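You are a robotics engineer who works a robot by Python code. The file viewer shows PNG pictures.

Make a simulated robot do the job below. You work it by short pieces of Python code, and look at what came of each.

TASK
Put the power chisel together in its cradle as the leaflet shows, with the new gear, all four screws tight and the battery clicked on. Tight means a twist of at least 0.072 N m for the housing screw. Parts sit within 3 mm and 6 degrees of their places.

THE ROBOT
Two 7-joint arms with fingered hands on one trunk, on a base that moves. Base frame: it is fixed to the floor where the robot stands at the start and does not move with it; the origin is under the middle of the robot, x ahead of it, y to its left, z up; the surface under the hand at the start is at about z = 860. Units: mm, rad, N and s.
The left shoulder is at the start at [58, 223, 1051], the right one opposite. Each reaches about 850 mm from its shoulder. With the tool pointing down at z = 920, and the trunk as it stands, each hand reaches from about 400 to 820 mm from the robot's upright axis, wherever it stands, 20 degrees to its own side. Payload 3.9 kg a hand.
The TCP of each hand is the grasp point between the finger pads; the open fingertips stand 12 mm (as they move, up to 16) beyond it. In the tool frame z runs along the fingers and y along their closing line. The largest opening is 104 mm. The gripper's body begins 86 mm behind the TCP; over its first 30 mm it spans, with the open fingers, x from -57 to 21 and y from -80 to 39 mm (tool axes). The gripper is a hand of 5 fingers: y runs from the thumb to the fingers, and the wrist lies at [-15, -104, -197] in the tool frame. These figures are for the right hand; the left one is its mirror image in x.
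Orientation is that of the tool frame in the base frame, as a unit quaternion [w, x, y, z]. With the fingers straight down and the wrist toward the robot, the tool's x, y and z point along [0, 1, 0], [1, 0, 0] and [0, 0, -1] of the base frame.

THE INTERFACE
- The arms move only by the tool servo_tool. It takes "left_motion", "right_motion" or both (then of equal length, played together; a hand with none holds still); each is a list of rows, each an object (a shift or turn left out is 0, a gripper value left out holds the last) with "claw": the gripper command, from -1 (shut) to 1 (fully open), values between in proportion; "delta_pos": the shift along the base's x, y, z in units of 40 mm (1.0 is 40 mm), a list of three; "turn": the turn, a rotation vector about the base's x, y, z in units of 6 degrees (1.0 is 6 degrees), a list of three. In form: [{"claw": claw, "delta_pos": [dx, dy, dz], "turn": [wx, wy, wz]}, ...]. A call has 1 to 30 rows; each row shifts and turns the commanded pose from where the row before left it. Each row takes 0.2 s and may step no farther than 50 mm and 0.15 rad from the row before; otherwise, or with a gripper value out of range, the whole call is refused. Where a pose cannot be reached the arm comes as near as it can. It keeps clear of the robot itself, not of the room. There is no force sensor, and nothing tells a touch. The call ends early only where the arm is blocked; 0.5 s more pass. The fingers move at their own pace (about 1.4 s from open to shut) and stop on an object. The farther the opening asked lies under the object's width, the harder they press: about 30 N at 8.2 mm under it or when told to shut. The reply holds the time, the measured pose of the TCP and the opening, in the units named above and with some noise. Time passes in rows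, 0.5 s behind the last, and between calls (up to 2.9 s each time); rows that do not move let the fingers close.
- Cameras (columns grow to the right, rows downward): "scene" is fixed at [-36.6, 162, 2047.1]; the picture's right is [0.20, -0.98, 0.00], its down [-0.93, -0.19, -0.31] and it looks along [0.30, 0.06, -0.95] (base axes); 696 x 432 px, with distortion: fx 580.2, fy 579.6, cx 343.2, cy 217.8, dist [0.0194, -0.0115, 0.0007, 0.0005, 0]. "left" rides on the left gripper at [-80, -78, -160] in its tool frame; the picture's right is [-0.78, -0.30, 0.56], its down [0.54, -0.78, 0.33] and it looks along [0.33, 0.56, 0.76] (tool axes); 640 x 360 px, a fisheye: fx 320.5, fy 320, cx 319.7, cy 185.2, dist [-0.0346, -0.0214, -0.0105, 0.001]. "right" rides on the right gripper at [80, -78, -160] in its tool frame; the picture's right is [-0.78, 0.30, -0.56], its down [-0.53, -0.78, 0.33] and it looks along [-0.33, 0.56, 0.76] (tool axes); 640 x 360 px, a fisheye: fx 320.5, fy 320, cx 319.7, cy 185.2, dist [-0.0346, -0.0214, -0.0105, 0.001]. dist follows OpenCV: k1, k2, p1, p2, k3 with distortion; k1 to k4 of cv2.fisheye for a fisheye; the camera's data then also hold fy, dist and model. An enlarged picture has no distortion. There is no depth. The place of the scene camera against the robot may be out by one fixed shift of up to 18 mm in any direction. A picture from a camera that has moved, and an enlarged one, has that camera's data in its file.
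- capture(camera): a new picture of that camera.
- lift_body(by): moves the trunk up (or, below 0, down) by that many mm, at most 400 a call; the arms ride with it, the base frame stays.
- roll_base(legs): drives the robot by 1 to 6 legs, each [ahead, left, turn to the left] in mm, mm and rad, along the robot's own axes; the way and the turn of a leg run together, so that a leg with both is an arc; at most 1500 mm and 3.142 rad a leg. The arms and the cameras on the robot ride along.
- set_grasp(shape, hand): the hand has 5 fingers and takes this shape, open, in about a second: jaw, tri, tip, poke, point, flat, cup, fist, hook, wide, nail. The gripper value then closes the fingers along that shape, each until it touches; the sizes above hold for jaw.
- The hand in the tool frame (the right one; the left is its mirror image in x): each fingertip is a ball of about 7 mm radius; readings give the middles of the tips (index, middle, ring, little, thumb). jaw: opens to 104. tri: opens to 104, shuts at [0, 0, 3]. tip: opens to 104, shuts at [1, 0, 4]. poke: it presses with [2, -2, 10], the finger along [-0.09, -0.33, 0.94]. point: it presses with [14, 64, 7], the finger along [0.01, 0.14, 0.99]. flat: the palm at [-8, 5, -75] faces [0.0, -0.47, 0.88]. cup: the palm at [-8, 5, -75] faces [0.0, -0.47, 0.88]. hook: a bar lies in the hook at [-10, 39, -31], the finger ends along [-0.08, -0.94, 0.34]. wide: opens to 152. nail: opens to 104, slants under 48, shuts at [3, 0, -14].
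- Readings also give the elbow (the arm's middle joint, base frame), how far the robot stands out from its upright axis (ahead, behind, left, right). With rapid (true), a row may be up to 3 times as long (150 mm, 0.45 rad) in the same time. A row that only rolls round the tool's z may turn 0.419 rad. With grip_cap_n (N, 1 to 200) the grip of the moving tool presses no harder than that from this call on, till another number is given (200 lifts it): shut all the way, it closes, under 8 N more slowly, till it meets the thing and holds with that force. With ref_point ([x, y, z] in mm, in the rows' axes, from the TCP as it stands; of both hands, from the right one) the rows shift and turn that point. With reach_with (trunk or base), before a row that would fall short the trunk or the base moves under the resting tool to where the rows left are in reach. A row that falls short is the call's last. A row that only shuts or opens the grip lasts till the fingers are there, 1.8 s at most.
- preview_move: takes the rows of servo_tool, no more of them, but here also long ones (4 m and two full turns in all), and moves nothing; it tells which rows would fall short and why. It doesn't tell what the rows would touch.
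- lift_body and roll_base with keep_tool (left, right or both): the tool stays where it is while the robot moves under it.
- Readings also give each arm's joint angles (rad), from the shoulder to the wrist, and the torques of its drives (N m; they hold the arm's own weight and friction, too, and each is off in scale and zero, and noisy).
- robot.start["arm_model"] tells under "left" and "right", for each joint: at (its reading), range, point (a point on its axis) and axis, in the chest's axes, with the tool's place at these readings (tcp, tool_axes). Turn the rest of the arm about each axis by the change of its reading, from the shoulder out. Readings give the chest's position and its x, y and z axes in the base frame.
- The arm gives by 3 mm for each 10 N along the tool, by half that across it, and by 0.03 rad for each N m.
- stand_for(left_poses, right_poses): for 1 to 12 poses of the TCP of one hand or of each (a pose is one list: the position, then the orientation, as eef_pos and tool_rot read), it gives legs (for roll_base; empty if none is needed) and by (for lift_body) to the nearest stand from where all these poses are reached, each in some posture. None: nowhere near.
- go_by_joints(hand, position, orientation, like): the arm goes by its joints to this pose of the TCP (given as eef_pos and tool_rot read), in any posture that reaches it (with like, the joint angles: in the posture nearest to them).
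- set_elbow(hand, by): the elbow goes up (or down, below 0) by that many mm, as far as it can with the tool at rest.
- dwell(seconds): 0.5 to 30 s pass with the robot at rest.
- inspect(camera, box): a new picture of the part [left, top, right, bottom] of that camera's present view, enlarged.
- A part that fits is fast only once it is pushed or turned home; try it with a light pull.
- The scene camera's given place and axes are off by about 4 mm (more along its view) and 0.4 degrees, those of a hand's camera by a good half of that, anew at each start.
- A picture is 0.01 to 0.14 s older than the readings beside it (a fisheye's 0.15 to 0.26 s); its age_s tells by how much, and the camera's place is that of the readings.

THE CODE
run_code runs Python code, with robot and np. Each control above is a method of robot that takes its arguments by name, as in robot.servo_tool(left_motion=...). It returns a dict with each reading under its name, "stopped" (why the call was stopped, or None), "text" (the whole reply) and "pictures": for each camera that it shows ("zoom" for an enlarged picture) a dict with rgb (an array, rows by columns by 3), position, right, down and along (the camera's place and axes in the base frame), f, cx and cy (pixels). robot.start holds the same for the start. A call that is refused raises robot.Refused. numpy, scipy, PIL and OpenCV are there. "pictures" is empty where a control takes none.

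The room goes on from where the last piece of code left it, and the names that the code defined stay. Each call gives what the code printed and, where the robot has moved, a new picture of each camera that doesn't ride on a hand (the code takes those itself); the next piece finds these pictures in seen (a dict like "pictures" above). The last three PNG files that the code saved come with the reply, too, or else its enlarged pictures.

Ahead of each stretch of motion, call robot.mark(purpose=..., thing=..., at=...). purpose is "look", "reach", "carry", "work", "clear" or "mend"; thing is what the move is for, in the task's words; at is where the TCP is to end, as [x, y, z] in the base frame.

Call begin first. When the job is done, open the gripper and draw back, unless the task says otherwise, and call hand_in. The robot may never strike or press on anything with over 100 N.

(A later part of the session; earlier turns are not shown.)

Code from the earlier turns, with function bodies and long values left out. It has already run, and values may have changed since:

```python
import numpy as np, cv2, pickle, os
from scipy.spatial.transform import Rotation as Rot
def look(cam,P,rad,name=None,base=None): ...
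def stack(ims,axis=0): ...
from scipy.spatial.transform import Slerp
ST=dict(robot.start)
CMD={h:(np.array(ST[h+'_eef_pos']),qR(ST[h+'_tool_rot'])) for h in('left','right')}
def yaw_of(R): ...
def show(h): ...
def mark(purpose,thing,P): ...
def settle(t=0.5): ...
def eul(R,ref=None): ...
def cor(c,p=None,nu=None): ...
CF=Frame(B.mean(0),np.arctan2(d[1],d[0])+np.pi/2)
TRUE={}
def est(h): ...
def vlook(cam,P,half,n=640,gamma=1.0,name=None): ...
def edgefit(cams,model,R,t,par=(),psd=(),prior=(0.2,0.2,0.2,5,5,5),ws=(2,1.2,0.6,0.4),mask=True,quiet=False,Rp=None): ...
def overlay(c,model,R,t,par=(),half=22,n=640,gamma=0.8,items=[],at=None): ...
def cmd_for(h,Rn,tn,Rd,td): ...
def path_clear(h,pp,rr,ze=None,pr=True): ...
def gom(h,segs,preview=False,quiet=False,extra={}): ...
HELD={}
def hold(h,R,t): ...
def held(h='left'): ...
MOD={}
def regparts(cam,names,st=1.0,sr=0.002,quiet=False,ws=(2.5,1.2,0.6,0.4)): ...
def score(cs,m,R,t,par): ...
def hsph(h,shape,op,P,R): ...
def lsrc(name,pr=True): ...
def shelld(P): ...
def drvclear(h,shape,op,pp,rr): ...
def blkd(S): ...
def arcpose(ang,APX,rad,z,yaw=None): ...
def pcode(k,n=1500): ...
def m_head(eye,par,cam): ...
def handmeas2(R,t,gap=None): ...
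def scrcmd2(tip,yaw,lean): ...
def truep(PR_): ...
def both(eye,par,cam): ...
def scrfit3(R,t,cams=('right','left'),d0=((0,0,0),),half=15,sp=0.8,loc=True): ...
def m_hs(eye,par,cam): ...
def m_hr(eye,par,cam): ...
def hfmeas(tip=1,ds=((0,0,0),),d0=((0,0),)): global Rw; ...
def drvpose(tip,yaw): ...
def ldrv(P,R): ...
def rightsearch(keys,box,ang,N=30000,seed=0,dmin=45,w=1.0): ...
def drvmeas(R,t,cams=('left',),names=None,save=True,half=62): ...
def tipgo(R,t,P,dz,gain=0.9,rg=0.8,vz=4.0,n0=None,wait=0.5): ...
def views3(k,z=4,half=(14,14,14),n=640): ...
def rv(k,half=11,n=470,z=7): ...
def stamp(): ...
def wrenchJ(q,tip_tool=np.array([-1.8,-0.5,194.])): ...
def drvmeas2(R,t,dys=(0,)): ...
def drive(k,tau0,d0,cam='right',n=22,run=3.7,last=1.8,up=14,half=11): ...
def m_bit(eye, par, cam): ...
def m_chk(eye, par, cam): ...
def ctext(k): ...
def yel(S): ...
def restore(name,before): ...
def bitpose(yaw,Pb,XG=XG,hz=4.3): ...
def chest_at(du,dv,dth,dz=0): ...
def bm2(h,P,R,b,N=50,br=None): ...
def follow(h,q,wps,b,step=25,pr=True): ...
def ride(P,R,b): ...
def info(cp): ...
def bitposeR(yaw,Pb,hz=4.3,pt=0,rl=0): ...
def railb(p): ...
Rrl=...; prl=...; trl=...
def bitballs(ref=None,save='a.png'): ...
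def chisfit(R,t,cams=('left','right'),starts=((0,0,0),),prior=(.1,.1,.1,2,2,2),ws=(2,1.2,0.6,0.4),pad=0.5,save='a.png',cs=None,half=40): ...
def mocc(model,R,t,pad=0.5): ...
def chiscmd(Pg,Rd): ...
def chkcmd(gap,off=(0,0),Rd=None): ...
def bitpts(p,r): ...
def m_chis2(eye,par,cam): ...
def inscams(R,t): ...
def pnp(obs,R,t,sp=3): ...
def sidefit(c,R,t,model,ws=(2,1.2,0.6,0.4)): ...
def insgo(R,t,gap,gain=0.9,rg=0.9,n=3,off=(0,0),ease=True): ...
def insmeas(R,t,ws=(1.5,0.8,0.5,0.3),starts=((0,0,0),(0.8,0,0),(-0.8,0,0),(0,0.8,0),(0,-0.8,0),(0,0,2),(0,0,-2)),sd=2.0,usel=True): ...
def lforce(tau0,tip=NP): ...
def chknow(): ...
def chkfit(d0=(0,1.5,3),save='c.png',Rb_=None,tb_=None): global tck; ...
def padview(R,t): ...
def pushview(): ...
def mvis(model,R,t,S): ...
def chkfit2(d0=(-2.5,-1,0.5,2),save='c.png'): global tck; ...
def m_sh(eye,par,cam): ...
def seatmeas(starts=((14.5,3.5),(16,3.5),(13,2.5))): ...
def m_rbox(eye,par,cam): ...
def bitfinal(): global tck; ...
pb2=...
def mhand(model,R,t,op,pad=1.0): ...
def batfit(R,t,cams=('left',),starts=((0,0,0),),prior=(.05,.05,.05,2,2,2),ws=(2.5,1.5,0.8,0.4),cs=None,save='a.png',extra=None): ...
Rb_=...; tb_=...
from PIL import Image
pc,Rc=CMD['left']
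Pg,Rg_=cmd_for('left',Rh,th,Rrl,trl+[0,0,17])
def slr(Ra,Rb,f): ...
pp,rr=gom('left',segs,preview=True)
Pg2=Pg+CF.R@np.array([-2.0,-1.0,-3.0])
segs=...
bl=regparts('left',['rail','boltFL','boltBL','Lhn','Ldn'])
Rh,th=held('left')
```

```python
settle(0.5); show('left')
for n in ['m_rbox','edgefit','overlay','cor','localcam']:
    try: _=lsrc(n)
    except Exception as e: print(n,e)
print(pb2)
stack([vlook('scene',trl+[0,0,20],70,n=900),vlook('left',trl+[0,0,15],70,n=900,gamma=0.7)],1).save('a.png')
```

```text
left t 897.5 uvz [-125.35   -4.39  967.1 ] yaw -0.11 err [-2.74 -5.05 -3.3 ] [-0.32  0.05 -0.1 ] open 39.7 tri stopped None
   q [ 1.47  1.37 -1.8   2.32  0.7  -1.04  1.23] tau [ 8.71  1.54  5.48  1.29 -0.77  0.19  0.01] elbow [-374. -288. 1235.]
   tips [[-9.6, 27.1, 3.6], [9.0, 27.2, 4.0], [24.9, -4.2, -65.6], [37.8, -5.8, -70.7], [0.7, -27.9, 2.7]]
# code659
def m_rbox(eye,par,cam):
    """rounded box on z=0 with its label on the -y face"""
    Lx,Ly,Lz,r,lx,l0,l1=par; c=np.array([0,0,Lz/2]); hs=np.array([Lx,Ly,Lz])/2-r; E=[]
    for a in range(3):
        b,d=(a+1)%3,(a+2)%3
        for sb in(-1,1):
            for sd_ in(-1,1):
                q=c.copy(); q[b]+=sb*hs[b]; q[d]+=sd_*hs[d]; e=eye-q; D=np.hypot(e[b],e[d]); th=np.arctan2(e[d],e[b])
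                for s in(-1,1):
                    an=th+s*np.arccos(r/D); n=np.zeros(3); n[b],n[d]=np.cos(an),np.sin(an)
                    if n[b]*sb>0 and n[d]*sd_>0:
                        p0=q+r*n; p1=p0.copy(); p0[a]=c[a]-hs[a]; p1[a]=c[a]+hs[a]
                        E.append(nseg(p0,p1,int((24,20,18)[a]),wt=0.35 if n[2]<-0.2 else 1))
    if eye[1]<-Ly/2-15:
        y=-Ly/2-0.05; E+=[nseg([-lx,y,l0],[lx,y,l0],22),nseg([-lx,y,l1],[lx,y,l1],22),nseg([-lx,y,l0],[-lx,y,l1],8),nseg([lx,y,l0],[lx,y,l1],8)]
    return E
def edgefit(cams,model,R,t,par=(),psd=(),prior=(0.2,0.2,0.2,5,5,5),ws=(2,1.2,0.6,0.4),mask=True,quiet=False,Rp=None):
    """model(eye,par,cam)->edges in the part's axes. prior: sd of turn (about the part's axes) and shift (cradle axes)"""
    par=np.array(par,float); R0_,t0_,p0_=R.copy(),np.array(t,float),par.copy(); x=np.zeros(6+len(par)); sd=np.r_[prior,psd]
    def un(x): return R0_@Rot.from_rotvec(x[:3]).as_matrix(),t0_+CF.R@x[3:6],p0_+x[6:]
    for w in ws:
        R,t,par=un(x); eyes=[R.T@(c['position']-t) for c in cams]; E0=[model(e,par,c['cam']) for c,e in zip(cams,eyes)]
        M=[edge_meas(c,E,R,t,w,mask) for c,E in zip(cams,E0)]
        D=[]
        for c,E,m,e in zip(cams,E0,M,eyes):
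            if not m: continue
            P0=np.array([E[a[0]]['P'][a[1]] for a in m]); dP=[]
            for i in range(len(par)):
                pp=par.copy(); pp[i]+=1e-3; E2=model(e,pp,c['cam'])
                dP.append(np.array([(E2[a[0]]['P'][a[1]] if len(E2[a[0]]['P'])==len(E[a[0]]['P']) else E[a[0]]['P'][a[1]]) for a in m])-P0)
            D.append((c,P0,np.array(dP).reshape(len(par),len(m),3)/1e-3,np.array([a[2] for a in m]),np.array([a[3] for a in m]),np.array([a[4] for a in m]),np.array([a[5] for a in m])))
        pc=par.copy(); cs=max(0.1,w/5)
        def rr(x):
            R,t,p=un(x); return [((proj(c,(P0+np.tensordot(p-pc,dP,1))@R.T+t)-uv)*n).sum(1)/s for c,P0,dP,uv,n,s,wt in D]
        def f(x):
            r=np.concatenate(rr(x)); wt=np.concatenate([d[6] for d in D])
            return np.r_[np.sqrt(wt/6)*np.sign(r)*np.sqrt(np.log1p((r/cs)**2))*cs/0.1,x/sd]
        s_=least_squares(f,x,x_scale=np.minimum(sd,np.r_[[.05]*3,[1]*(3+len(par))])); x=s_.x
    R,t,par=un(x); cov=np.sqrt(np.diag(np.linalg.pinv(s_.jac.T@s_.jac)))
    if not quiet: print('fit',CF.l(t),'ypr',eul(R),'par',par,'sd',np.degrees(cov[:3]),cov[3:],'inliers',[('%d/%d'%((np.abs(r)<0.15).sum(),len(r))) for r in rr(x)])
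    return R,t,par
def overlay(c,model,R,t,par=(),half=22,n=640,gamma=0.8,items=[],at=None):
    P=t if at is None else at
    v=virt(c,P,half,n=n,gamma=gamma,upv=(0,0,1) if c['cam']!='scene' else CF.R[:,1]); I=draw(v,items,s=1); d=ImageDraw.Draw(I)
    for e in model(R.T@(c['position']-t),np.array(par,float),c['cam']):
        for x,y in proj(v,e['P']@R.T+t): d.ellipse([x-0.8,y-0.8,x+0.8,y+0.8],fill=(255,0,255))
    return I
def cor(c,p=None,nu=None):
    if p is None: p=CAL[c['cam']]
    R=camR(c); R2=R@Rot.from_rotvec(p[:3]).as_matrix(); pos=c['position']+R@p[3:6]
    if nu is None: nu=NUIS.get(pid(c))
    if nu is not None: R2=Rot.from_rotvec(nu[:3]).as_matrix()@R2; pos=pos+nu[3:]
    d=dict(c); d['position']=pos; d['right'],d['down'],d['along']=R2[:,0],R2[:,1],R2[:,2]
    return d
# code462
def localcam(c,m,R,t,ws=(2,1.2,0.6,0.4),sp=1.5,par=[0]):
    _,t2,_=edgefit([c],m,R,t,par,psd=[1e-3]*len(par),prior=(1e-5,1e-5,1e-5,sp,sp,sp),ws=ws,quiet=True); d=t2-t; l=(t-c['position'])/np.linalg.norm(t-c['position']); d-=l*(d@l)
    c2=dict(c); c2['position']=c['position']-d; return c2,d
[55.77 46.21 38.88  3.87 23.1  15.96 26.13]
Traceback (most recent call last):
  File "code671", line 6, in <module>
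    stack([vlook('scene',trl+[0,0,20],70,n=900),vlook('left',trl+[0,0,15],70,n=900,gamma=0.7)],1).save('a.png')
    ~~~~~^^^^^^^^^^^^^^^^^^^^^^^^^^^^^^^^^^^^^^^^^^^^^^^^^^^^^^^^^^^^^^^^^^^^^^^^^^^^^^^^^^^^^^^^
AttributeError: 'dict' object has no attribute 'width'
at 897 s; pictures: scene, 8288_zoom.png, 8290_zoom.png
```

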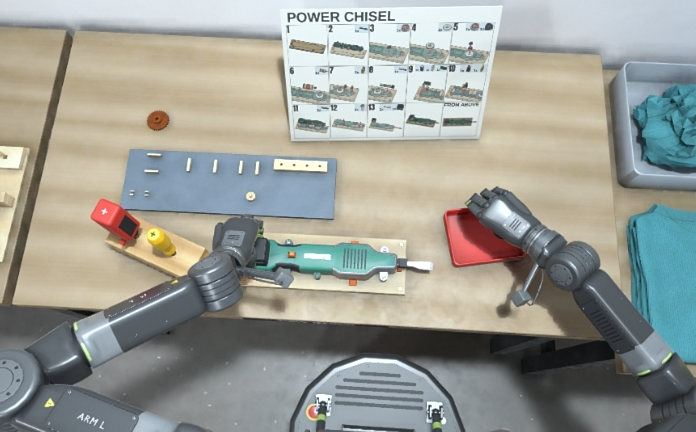

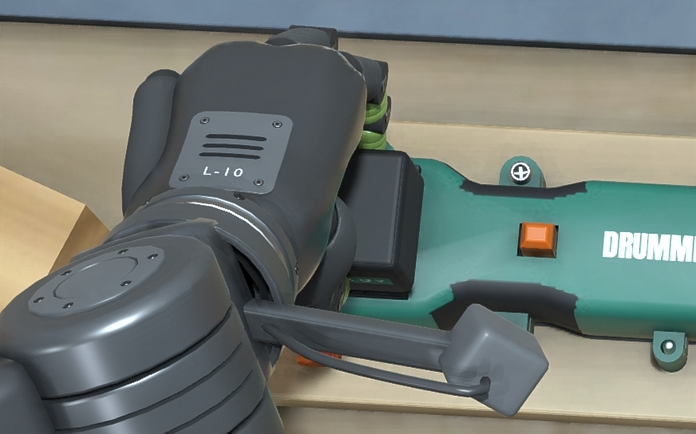

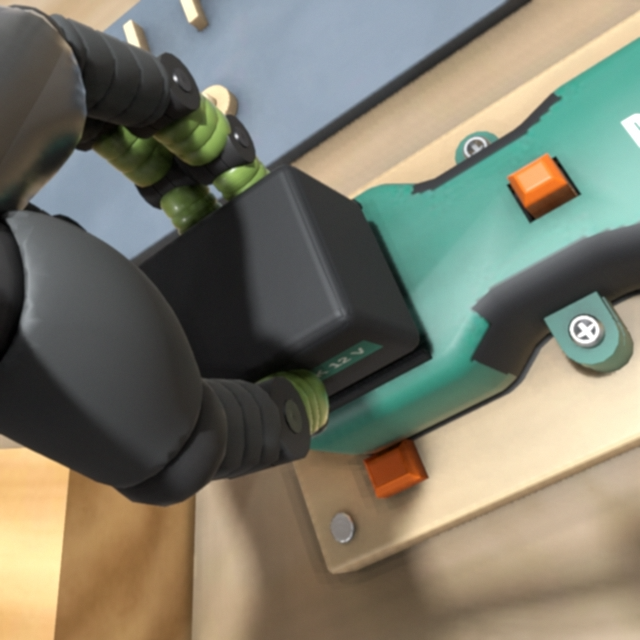

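```python
_=lsrc('m_rail') if 'm_rail' in globals() else print(MOD['rail'])
print([k for k in MOD])
bl=regparts('left',['boltFL','boltBL','boltFR','boltBR','blk','Lhn','Lhf','Lnn','Ldn'])
Rh,th=held('left'); print(CF.l(th),eul(Rh))
Rb2,tb2=batfit(Rh,th,cams=('left','scene'),prior=(.03,.03,.03,2,2,2),ws=(1.5,0.8,0.4))
c=cor(look('left',trl+CF.R@[10,-15,5],45))
stack([overlay(c,MOD['rail'],Rrl,trl,prl,half=30,n=950,at=trl+CF.R@[10,-20,5],gamma=0.6),overlay(cor(look('scene',trl+CF.R@[15,0,5],45)),MOD['rail'],Rrl,trl,prl,half=40,n=950,at=trl+CF.R@[15,0,5],gamma=0.6)],1).save('b.png')
```

```text
# code621
m_rail=boxmodel(railb,prl)
['switch', 'term', 'yellow', 'plunger', 'motor', 'cap', 'pcb', 'brgA', 'cam', 'g1', 'g2', 'bat', 'pl0', 'us', 'blk', 'Lhn', 'Lhf', 'Lnn', 'Lnf', 'Ldn', 'Ldf', 'boltBL', 'boltFL', 'boltBR', 'boltFR', 'lie', 'chk', 'bit', 'rail']
  left true [-124.76   -3.38  968.08] yaw -0.06 true-cmd [-2.15 -4.04 -2.32] boltFL 31/50 boltBR 47/50 blk 260/260 Lhn 56/103 Lhf 28/82 Lnn 70/117 Ldn 22/30
[-124.7    -3.29  940.48] [-0.06 -0.12  0.16]
t 897.5 score 85 battery [-124.57   -4.97  943.58] [-0.68 -1.36  1.05] tcp in battery [ 0.38  2.03 24.47] [ 0.6   1.24 -0.83] open 39.7
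at 897 s; pictures: a.png, b.png
```

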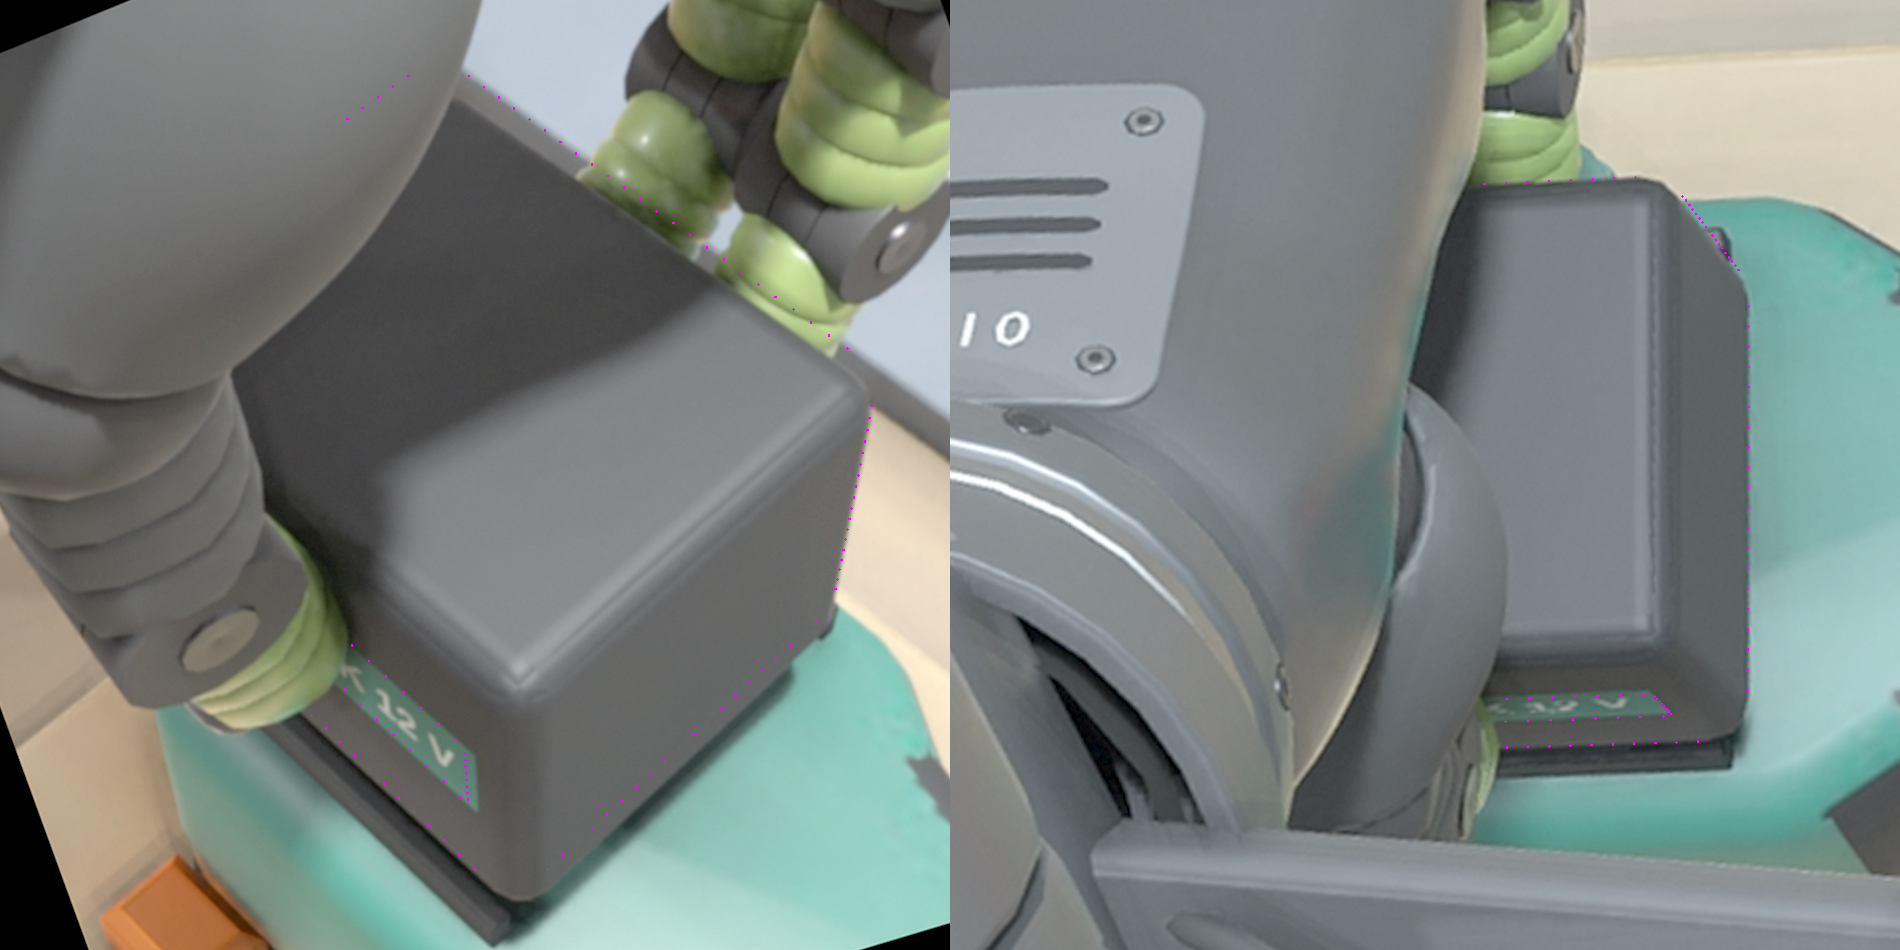

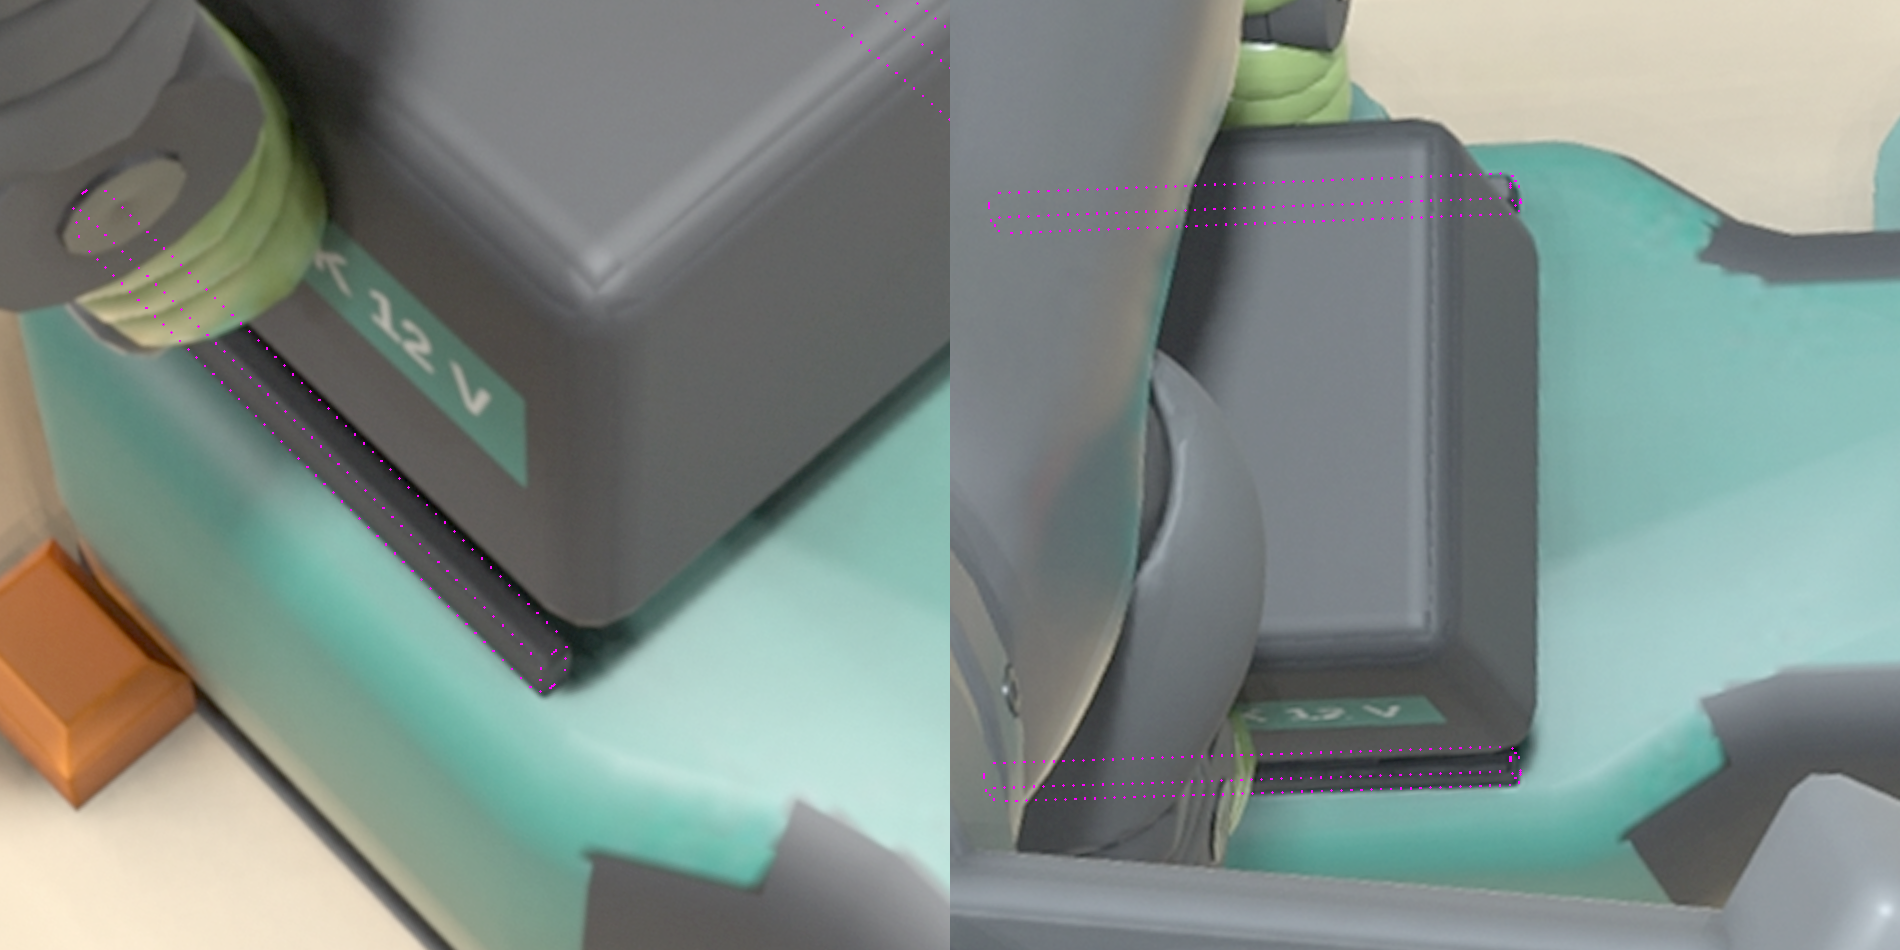

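```python
csb=[cor(look(c,th+[0,0,20],50)) for c in('left','scene')]
def batfit2(R,t,cs,dts=((0,0,0),),drs=((0,0,0),),prior=(.03,.03,.03,2,2,2),ws=(1.0,0.6,0.35),save='a.png',pr=True):
    res=[]
    for dt in dts:
        for s in drs:
            R1=R@Rot.from_euler('ZYX',s,degrees=True).as_matrix(); t1=t+CF.R@np.array(dt,float)+R@[0,0,24]-R1@[0,0,24]; mo=mhand(m_rbox,R1,t1,ST['left_opening'])
            R2,t2,_=edgefit(cs,mo,R1,t1,pb2,psd=[.005]*7,prior=prior,ws=ws,mask=False,quiet=True); res.append((score(cs,mo,R2,t2,pb2),R2,t2,mo))
    res.sort(key=lambda a:-a[0]); pe_,Re_=est('left')
    for sc,R2,t2,mo in res[:4 if pr else 1]: print('score %.0f'%sc,'battery',CF.l(t2),eul(R2),'tcp in battery',R2.T@(pe_-t2))
    sc,R2,t2,mo=res[0]
    stack([overlay(c,mo,R2,t2,pb2,half=40,n=min(950,1900//len(cs)),at=t2+R2@[8,0,18],gamma=0.6) for c in cs],1).save(save); return R2,t2
Rb2,tb2=batfit2(Rh,th,csb,dts=[(0,0,0),(1,0,0),(1,-1,0),(1,-1,1),(0,-1,-1),(1,0,-1)],drs=[(0,0,0),(0,-1.9,0)])
```

```text
score 85 battery [-124.56   -4.96  943.55] [-0.7  -1.42  1.01] tcp in battery [ 0.39  2.01 24.5 ]
score 82 battery [-125.06   -4.73  942.32] [-0.36  1.08  0.35] tcp in battery [-0.19  1.51 25.75]
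score 81 battery [-125.19   -4.26  939.12] [ 0.02 -1.08 -0.02] tcp in battery [ 0.98  0.87 28.95]
score 81 battery [-125.08   -4.68  942.18] [-0.38  1.06  0.35] tcp in battery [-0.16  1.46 25.89]
at 897 s; pictures: a.png
```

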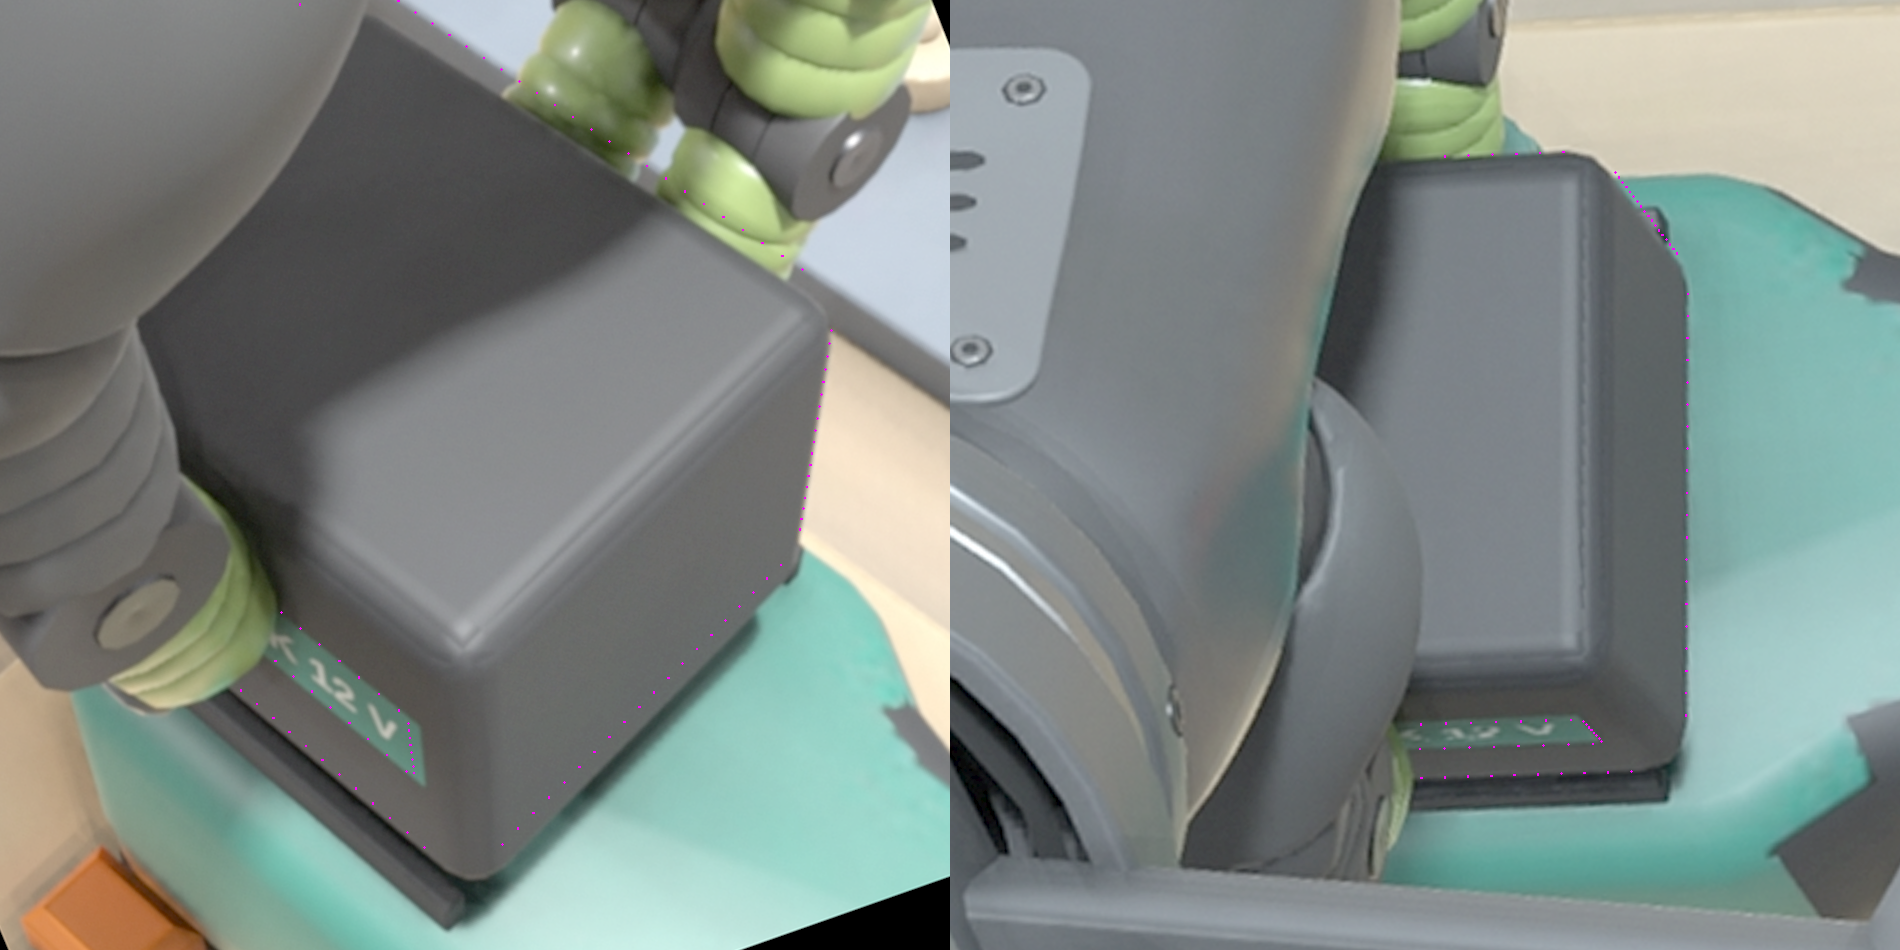

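```python
R3=CF.R@Rot.from_euler('ZYX',[0,-1.08,0],degrees=True).as_matrix()
print(eul(R3))
Rb2,tb2=batfit2(R3,CF.w([-125.19,-4.26,939.12]),csb,dts=[(0,0,0),(0,0,0.5),(0,0,-0.5),(0.3,0.3,0)],ws=(0.6,0.4,0.3))
```

```text
[-0.   -1.08  0.  ]
score 79 battery [-125.2    -4.29  938.95] [-0.02 -1.27 -0.31] tcp in battery [ 1.1   0.75 29.12]
score 79 battery [-125.21   -4.29  938.95] [-0.03 -1.26 -0.31] tcp in battery [ 1.1   0.74 29.12]
score 78 battery [-125.21   -4.28  938.93] [-0.02 -1.28 -0.31] tcp in battery [ 1.1   0.74 29.14]
score 76 battery [-125.21   -4.26  938.9 ] [-0.01 -1.27 -0.3 ] tcp in battery [ 1.1   0.73 29.17]
at 897 s; pictures: a.png
```

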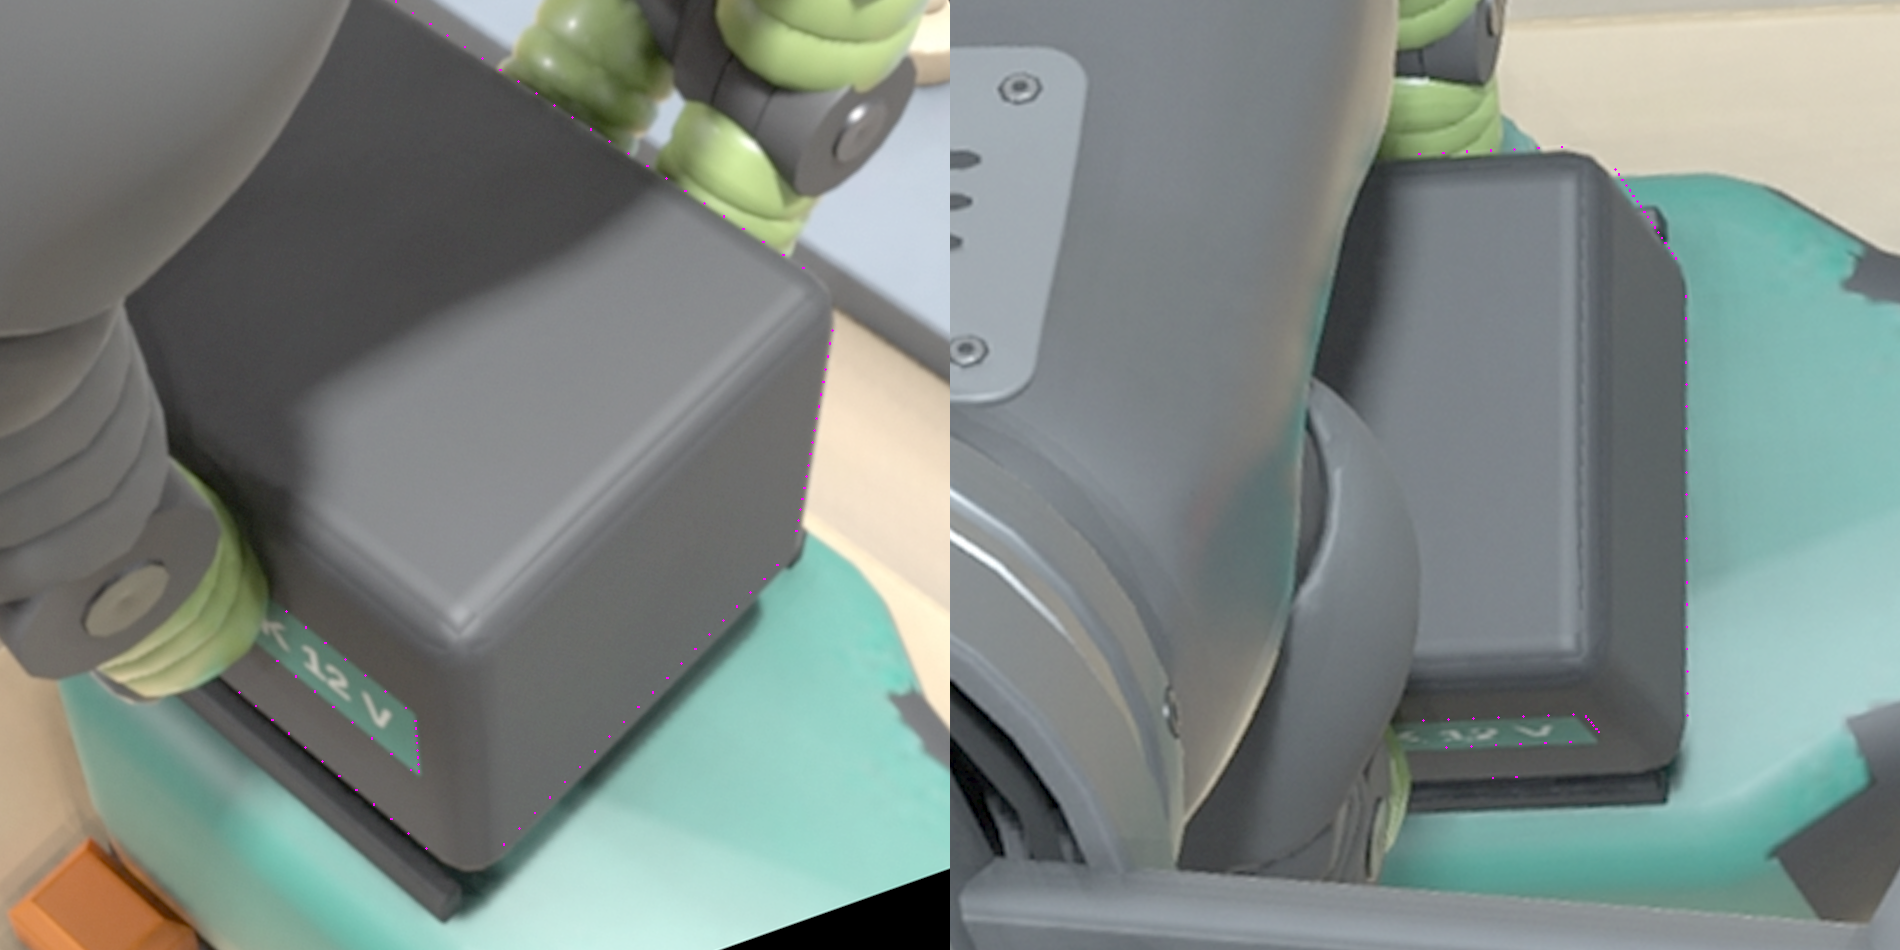

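```python
hold('left',Rb2,tb2+CF.R@[0,-0.1,0])
Rh,th=held('left')
Rd=CF.R@Rot.from_euler('ZYX',[-0.13,-0.3,0.1],degrees=True).as_matrix()
P1,R1_=cmd_for('left',Rh,th,Rd,CF.w([-124.03,-0.32,933.0]))
print(CF.R.T@(P1-CMD['left'][0]))
r=gom('left',[([(P1,R1_)],dict(n=2))])
def batnow(dts=((0,0,0),),ws=(0.8,0.5,0.3)):
    global Rb2,tb2,csb
    bl=regparts('left',['boltFL','boltBL','boltFR','boltBR','blk','Lhn','Lhf','Lnn','Ldn'])
    Rh,th=held('left'); print('pred',CF.l(th),eul(Rh))
    csb=[cor(look(c,th+[0,0,20],50)) for c in('left','scene')]
    Rb2,tb2=batfit2(Rh,th,csb,dts=dts,ws=ws)
    stack([overlay(c,MOD['rail'],Rrl,trl,prl,half=32,n=950,at=trl+CF.R@[12,-20*(c['cam']=='left'),5],gamma=0.5) for c in csb],1).save('b.png')
batnow()
```

```text
[ 1.67  3.86 -5.95]
left t 898.1 uvz [-125.04   -0.8   962.  ] yaw -0.11 err [-4.1  -5.32 -2.45] [-0.03 -0.17  0.01] open 39.7 tri stopped None
   q [ 1.45  1.35 -1.8   2.31  0.66 -1.04  1.25] tau [ 8.66  1.38  5.23  1.13 -0.89  0.04  0.05] elbow [-370. -284. 1237.]
   tips [[-9.6, 27.1, 3.6], [9.0, 27.2, 4.0], [24.9, -4.2, -65.6], [37.8, -5.8, -70.7], [0.7, -27.9, 2.7]]
  left true [-123.94   -0.74  965.22] yaw -0.02 true-cmd [-3.   -5.26  0.77] boltFL 29/50 boltBR 50/50 blk 260/260 Lhn 50/105 Lhf 26/81 Lnn 67/119 Ldn 19/29
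pred [-124.65   -1.53  936.08] [ 0.01 -0.76  0.11]
score 74 battery [-123.65   -1.53  935.88] [-0.3  -2.34 -0.05] tcp in battery [ 0.91  0.76 29.33]
at 898 s; pictures: scene, a.png, b.png
```

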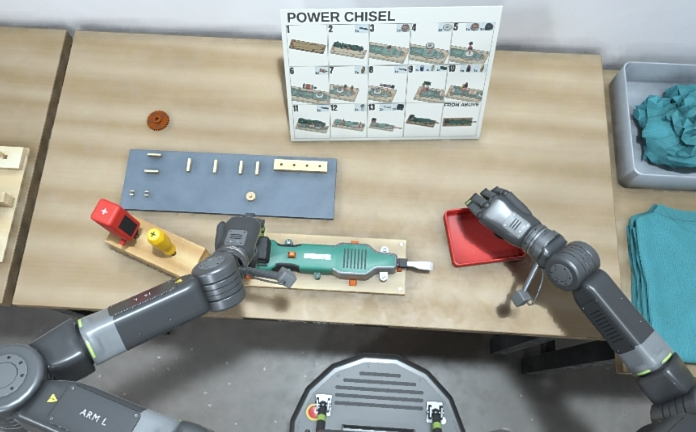

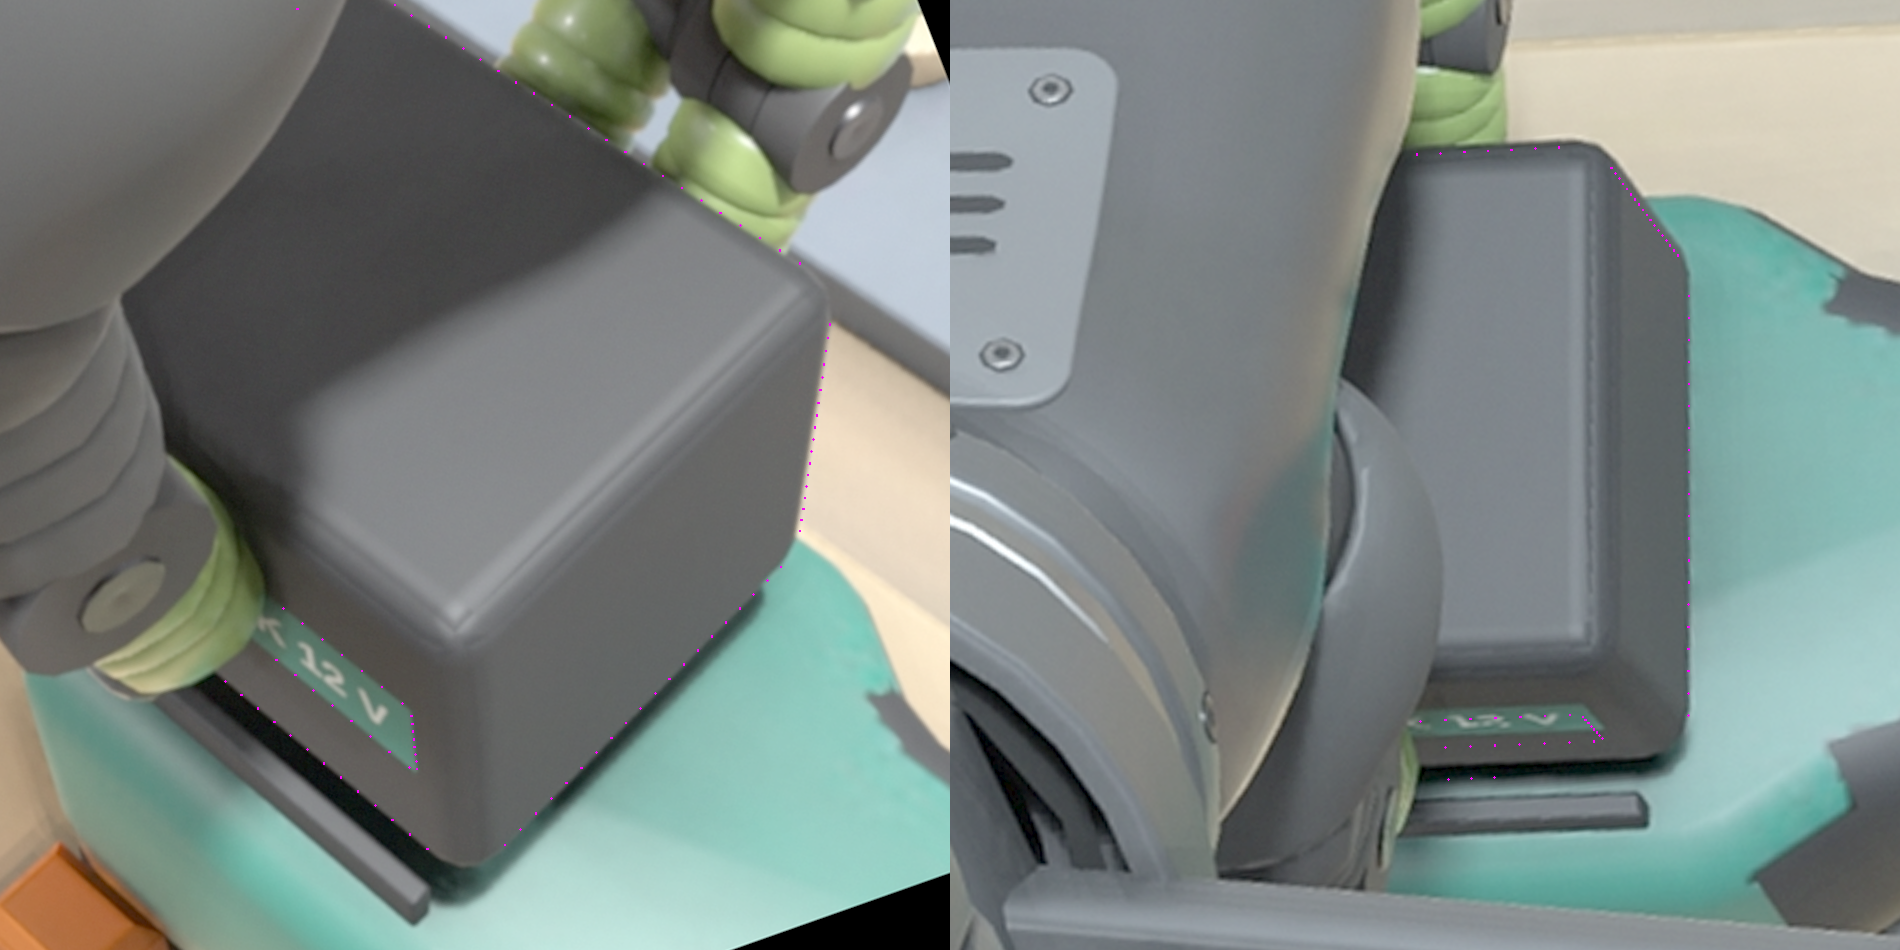

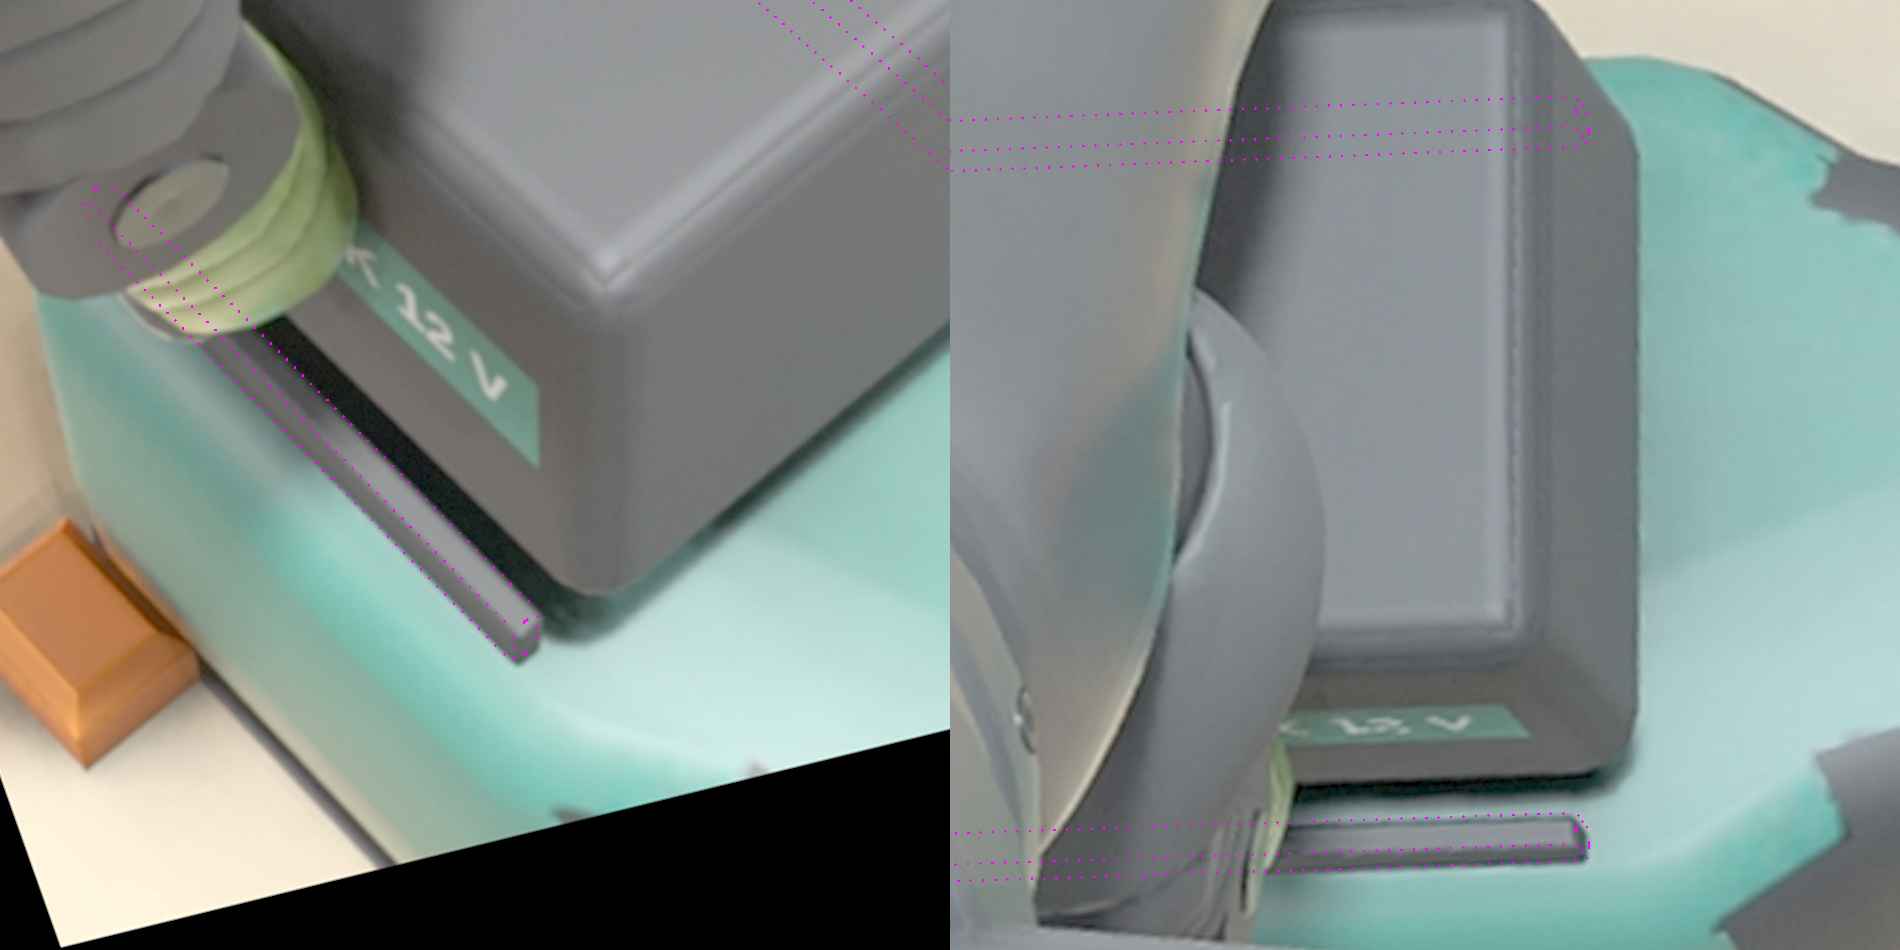

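```python
settle(0.5); show('left'); batnow(dts=((0,0,0),(0,0.5,0),(0,0,-0.7)))
```

```text
left t 898.6 uvz [-125.06   -1.    962.2 ] yaw -0.11 err [-4.13 -5.52 -2.25] [-0.03 -0.17  0.01] open 39.7 tri stopped None
   q [ 1.45  1.35 -1.8   2.31  0.66 -1.04  1.25] tau [ 9.05  1.97  5.35  1.43 -0.77  0.15 -0.02] elbow [-373. -281. 1236.]
   tips [[-9.6, 27.1, 3.6], [9.0, 27.2, 4.0], [24.9, -4.2, -65.6], [37.8, -5.8, -70.7], [0.7, -27.9, 2.7]]
  left true [-123.27    0.95  962.53] yaw -0.06 true-cmd [-2.33 -3.57 -1.92] boltFL 29/50 boltBR 40/50 blk 260/260 Lhn 61/106 Lhf 28/81 Lnn 77/119 Ldn 22/30
pred [-124.11    0.3   933.4 ] [-0.02 -0.49  0.39]
score 88 battery [-124.12    0.53  933.4 ] [-0.24 -0.41  0.58] tcp in battery [ 1.06  0.71 29.12]
score 88 battery [-124.12    0.54  933.39] [-0.23 -0.41  0.59] tcp in battery [ 1.07  0.71 29.13]
score 87 battery [-124.12    0.56  933.39] [-0.25 -0.41  0.62] tcp in battery [ 1.06  0.71 29.12]
at 899 s; pictures: scene, a.png, b.png
```

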